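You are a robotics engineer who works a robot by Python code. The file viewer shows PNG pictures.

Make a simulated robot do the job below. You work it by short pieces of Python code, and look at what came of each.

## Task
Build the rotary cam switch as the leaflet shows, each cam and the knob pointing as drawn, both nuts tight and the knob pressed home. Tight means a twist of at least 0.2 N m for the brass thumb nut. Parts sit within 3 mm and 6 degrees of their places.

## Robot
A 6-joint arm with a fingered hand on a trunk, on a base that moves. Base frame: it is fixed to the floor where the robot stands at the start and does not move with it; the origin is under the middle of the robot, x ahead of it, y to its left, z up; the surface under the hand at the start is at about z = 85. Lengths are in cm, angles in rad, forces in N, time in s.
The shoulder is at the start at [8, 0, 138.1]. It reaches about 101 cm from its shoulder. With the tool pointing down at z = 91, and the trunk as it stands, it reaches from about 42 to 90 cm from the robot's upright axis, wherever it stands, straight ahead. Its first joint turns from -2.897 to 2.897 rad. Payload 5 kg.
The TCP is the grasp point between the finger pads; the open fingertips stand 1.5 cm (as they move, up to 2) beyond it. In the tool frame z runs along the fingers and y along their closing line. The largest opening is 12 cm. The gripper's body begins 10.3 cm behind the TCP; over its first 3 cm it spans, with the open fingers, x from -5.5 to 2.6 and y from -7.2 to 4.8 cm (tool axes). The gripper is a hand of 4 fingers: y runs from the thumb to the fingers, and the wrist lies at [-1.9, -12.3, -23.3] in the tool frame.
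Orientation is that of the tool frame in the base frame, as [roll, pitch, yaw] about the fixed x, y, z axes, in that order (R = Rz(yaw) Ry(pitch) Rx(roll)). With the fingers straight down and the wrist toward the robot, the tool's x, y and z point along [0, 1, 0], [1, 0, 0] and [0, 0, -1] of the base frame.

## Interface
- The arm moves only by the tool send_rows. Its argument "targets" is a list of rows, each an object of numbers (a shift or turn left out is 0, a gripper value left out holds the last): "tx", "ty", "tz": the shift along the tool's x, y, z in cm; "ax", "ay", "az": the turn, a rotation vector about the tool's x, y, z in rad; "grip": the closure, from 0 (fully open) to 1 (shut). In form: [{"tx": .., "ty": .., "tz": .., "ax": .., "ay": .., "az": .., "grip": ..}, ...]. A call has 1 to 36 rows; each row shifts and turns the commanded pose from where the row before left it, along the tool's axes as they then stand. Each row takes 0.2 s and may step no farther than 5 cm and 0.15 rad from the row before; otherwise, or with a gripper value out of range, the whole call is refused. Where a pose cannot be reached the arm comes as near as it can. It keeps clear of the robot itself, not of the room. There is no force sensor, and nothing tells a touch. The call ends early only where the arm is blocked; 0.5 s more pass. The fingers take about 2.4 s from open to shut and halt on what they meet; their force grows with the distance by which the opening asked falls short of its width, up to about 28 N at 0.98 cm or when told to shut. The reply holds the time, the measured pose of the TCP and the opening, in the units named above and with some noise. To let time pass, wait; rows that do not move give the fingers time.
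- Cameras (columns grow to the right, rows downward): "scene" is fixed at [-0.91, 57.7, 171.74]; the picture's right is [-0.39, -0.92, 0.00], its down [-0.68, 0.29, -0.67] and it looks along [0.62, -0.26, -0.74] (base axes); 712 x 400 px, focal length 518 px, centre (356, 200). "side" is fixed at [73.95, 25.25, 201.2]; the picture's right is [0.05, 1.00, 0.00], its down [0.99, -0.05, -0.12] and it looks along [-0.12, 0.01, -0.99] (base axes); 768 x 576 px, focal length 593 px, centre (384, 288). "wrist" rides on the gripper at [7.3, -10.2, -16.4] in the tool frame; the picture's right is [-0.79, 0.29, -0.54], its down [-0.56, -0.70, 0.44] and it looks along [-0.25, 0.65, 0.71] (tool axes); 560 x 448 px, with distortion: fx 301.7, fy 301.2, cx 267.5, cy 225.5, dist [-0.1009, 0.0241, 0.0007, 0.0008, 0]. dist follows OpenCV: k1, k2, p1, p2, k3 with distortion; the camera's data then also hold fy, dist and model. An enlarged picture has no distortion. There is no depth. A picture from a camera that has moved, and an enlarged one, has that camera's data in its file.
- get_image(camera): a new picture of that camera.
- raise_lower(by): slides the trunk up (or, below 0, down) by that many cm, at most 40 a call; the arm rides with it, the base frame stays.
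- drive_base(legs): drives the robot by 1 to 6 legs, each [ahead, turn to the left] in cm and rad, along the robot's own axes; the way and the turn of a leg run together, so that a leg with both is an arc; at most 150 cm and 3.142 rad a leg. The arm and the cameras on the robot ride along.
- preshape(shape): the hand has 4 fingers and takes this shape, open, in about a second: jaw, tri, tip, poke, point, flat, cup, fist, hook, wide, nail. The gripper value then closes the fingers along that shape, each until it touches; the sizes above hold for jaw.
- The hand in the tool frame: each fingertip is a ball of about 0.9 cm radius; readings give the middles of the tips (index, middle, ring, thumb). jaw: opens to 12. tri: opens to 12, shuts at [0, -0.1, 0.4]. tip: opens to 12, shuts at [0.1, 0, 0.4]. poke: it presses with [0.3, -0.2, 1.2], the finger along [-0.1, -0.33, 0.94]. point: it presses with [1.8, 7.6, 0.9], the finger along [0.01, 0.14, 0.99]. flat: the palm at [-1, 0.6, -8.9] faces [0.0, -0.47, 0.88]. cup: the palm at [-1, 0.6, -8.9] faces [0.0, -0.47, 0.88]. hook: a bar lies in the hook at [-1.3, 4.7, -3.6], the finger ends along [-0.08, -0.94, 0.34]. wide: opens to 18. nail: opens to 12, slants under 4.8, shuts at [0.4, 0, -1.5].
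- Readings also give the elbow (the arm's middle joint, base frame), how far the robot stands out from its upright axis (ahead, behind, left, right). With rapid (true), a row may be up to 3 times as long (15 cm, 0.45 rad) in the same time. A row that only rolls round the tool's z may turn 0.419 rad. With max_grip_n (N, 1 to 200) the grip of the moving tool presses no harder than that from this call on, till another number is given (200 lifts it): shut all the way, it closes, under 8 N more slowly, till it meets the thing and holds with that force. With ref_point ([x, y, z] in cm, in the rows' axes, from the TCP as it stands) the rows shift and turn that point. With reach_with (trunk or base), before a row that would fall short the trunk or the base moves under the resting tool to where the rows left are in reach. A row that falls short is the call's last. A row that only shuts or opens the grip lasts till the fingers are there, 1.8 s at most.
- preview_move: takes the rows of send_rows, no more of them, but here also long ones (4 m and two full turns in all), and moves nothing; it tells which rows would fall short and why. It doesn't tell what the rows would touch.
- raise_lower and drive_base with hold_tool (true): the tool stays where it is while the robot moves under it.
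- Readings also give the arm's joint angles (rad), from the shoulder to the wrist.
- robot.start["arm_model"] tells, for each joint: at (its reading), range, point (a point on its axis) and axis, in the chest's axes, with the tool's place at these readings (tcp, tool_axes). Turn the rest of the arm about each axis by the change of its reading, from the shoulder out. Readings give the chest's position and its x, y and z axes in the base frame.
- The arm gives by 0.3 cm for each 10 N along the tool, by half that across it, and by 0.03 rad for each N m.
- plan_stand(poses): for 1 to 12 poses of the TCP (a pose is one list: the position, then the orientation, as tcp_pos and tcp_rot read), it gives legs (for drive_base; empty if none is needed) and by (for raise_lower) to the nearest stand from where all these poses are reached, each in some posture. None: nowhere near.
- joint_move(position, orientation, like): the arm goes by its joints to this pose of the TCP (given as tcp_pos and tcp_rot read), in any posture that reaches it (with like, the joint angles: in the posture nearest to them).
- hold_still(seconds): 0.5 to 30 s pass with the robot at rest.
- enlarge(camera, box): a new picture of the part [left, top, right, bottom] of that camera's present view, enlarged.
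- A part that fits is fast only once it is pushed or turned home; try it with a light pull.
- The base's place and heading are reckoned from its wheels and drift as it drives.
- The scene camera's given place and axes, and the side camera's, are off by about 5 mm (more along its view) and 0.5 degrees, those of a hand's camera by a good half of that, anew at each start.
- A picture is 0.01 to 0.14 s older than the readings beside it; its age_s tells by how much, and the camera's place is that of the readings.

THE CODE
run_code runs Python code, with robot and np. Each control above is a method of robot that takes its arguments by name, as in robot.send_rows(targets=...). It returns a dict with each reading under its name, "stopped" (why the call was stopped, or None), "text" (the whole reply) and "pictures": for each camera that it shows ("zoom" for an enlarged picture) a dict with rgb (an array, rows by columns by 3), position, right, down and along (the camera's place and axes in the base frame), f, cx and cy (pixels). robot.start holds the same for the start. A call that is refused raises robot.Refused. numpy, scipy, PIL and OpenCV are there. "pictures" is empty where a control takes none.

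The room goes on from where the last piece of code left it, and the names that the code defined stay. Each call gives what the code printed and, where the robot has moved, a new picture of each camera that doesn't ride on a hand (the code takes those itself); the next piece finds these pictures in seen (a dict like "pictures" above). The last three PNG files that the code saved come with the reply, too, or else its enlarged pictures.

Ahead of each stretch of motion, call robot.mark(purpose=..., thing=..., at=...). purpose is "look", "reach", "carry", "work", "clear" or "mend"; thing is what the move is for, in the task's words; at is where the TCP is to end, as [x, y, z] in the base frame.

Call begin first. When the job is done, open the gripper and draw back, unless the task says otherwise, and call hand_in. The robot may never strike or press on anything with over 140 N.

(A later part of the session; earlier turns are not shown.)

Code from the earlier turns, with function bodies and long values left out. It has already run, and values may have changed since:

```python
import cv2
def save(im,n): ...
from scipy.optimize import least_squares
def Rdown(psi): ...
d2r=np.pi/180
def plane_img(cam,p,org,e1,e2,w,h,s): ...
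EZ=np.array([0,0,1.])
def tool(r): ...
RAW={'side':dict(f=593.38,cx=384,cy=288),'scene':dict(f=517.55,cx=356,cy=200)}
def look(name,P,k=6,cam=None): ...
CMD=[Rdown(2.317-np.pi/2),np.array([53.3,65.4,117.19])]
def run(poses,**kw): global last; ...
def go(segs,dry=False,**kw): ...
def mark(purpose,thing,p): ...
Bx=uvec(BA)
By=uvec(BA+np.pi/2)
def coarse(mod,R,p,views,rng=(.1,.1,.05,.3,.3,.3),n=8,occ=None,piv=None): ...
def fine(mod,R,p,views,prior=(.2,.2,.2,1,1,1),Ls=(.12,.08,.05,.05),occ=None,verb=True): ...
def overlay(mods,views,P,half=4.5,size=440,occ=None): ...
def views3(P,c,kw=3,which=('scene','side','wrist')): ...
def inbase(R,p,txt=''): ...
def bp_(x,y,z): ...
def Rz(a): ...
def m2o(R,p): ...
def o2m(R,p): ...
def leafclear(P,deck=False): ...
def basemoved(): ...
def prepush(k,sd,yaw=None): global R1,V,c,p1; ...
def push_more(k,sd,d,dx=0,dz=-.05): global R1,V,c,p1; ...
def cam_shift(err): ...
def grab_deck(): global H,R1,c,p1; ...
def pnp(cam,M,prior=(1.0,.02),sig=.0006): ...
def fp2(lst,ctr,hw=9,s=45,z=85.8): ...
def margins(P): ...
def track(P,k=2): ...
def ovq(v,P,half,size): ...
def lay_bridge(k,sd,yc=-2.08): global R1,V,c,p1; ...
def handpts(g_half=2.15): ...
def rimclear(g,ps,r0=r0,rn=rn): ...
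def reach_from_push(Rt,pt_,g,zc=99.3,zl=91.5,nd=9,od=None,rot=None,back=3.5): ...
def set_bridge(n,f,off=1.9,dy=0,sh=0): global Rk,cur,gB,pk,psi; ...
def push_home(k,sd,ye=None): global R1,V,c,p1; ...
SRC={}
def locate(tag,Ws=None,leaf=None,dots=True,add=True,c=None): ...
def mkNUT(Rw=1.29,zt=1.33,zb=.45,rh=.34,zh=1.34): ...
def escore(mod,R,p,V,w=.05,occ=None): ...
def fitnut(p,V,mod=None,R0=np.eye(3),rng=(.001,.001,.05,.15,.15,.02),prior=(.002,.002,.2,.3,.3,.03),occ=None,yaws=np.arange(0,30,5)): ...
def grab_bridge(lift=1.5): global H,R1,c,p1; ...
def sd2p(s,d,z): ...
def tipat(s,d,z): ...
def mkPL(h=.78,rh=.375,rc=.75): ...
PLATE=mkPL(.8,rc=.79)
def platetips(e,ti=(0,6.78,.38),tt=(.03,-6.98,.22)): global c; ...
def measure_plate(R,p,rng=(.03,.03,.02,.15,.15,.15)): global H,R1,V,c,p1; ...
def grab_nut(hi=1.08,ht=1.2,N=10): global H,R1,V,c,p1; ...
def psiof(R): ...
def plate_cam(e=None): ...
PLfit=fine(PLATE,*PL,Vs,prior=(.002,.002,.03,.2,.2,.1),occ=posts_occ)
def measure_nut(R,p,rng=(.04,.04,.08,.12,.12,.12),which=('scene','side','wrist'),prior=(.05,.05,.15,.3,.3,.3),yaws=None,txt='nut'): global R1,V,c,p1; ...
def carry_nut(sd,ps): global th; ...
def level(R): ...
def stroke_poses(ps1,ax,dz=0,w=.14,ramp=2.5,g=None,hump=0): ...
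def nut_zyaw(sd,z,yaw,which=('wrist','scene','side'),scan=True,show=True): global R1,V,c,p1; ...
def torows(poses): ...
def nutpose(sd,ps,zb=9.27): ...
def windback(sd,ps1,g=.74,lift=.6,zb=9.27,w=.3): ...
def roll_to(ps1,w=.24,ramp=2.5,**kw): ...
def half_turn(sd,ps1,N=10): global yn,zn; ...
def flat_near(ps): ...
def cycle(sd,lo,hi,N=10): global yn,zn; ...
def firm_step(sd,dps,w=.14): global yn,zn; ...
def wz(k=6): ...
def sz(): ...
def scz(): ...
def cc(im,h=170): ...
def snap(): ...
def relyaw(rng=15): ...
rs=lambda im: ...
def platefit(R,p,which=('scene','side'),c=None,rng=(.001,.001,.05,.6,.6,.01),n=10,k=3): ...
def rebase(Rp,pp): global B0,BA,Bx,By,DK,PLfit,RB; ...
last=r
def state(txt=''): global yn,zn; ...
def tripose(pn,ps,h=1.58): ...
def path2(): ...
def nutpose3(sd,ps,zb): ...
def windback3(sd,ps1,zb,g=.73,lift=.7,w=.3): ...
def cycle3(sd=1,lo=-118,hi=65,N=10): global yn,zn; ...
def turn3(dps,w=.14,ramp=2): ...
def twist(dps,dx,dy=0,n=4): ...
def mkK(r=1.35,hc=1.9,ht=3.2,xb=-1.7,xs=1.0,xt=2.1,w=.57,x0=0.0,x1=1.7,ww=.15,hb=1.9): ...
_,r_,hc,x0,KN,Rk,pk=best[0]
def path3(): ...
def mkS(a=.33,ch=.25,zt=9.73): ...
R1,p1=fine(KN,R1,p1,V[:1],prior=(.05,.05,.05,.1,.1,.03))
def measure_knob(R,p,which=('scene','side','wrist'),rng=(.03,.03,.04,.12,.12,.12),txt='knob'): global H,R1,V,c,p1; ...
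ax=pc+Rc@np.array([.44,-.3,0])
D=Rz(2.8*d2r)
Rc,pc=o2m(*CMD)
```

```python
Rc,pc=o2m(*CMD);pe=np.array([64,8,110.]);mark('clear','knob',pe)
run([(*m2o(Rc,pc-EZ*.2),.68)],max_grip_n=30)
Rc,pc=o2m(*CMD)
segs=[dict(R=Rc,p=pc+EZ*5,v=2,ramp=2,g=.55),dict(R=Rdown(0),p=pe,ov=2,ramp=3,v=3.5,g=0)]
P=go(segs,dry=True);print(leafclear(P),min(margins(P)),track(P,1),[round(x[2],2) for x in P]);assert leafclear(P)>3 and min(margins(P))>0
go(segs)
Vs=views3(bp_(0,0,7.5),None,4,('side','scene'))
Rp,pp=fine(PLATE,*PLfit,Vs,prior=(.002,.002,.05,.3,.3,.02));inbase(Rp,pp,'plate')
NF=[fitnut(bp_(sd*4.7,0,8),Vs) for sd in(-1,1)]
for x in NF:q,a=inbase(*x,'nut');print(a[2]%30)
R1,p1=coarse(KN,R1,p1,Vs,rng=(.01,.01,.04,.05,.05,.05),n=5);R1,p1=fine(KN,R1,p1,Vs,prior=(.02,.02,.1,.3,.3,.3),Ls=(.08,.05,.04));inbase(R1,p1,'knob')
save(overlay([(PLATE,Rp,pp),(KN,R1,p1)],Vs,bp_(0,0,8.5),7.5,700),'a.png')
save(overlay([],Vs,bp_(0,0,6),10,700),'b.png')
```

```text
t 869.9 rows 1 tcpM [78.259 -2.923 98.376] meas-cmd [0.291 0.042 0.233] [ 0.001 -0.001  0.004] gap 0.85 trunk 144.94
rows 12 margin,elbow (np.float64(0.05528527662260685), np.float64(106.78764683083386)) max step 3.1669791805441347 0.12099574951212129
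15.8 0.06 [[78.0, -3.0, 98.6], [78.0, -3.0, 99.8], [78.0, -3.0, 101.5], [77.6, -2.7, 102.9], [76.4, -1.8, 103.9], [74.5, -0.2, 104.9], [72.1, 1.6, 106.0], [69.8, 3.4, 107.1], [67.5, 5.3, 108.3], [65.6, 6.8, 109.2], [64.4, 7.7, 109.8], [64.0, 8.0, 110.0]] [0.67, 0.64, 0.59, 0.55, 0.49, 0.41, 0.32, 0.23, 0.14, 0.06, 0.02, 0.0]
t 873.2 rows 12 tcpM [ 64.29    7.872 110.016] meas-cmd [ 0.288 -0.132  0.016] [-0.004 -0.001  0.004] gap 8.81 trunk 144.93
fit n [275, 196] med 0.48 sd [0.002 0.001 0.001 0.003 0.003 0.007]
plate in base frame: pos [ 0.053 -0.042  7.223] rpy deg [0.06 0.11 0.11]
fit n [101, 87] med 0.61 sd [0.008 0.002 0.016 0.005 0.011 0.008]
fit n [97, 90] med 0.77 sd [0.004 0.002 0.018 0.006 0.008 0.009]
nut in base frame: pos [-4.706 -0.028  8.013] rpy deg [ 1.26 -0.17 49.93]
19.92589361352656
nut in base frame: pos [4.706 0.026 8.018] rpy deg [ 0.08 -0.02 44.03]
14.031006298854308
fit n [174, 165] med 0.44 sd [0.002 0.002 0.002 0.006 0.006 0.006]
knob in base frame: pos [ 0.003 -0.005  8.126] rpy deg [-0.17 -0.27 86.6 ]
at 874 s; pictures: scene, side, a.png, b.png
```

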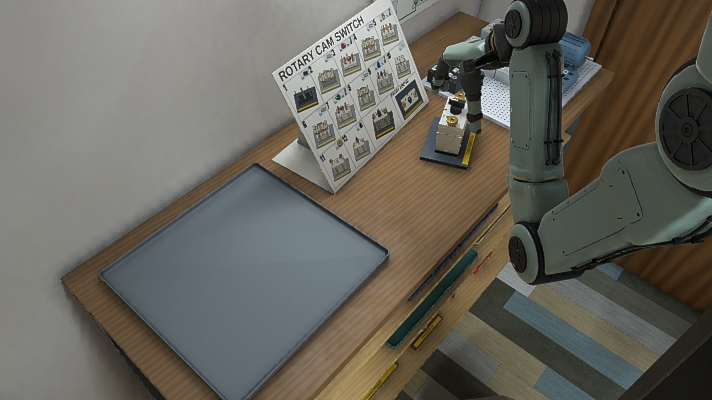

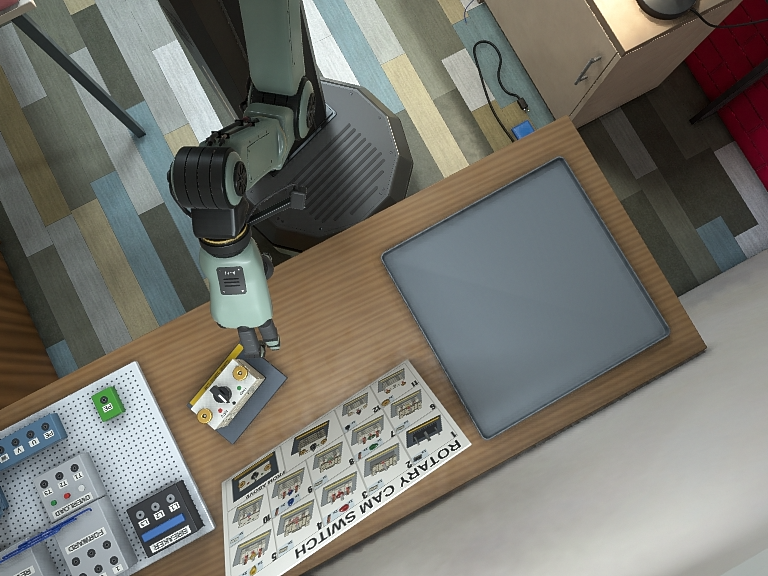

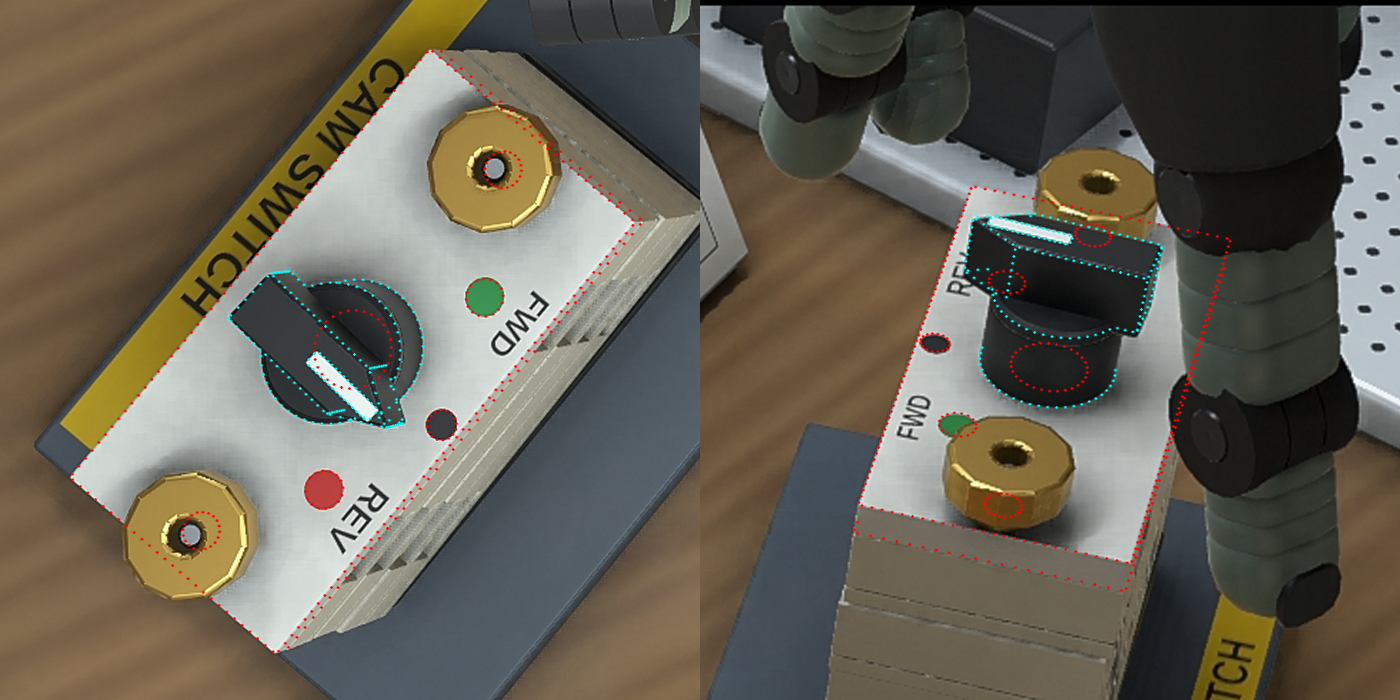

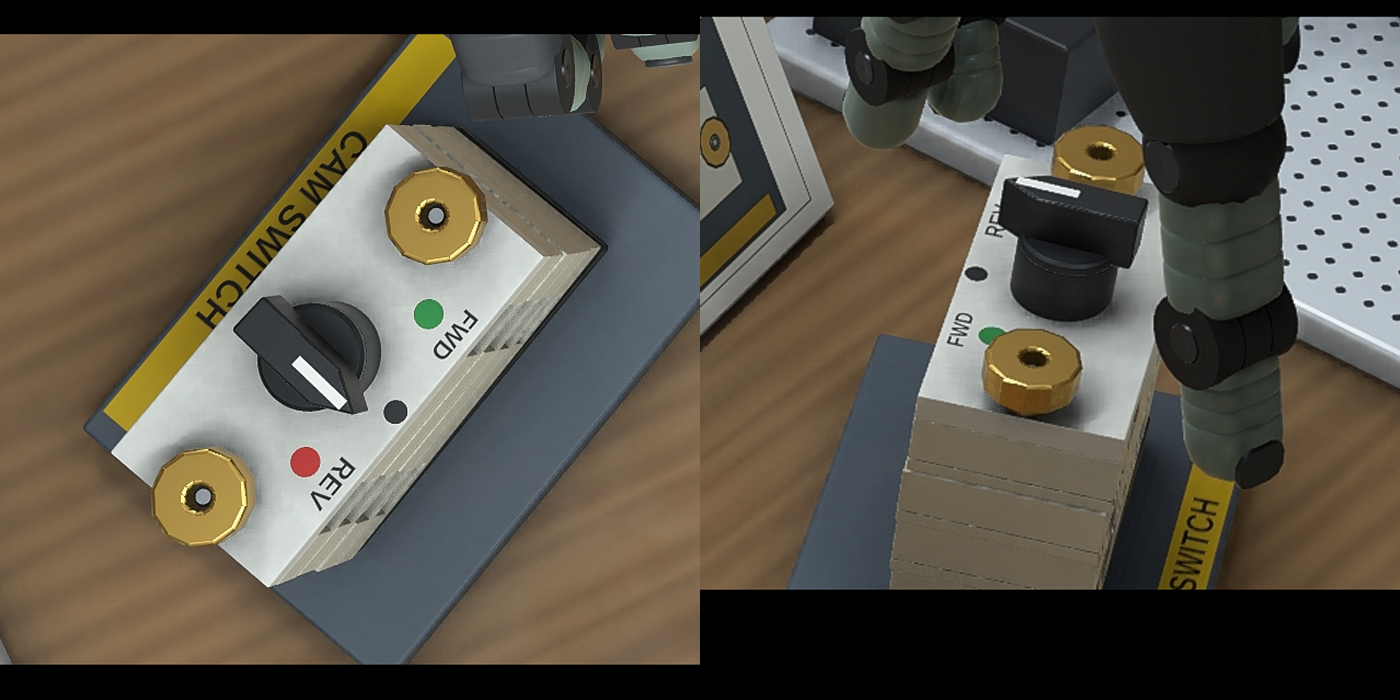

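```python
cam,z=look('side',bp_(0,0,0),4);s=40
def edge_angle(x0,x1,y0,y1,zz,along='x',camz=None):
    cm,pz=camz or (cam,z)
    im=plane_img(cm,pz,bp_(x0,y0,zz),Bx,By,x1-x0,y1-y0,s).astype(float)
    if along=='y':im=im.transpose(1,0,2)
    g=np.linalg.norm(np.diff(cv2.GaussianBlur(im,(0,0),1),axis=0),axis=2);k=g[1:-1].argmax(0)+1;j=np.arange(g.shape[1])
    a,b,c_=g[k-1,j],g[k,j],g[k+1,j];kk=k+.5*(a-c_)/(a-2*b+c_-1e-9)
    f=least_squares(lambda p:p[0]+p[1]*j-kk,[np.median(kk),0],loss='cauchy',f_scale=.7);sl=np.degrees(np.arctan(f.x[1]))
    return round(sl if along=='x' else -sl,2),round(float(np.median(np.abs(f.fun))),2)
top=plane_img(cam,z,bp_(-10,-8,-1),Bx,By,20,16,s);save(top[::-1].copy(),'a.png')
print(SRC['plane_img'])
a=robot.get_image(camera='scene')['pictures']['scene']['rgb'];save(np.hstack([cv2.resize(RAW['scene']['rgb'],(712,400)),a]),'b.png')
```

```text
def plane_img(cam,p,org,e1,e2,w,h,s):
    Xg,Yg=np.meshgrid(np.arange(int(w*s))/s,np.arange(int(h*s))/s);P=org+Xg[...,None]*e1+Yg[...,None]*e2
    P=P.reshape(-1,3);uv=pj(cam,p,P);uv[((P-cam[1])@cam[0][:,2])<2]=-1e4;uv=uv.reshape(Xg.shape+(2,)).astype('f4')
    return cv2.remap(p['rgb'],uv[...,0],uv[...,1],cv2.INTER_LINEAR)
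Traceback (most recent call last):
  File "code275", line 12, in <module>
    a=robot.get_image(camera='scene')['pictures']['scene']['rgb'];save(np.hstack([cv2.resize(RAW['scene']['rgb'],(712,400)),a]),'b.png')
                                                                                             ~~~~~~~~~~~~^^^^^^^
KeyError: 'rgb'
at 874 s; pictures: a.png
```

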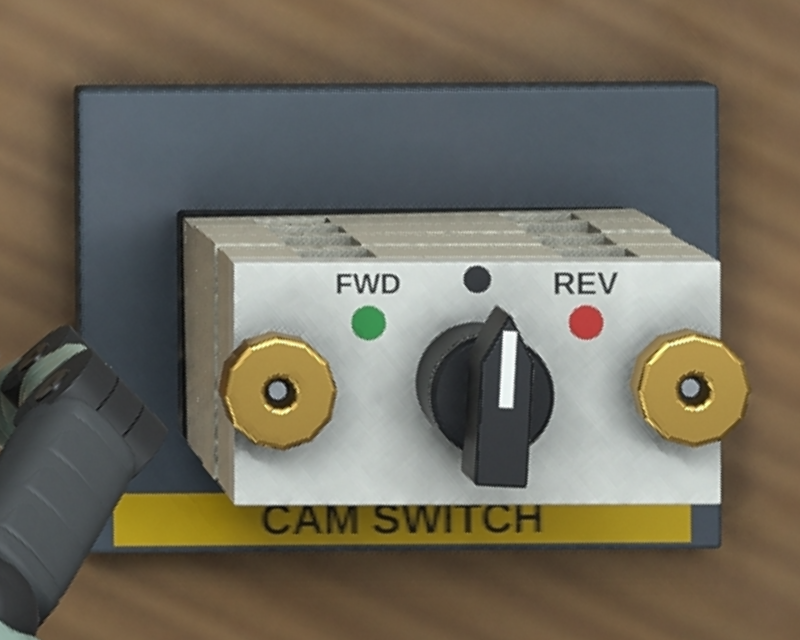

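Request:
hand_in()

```text
Handed in.
```

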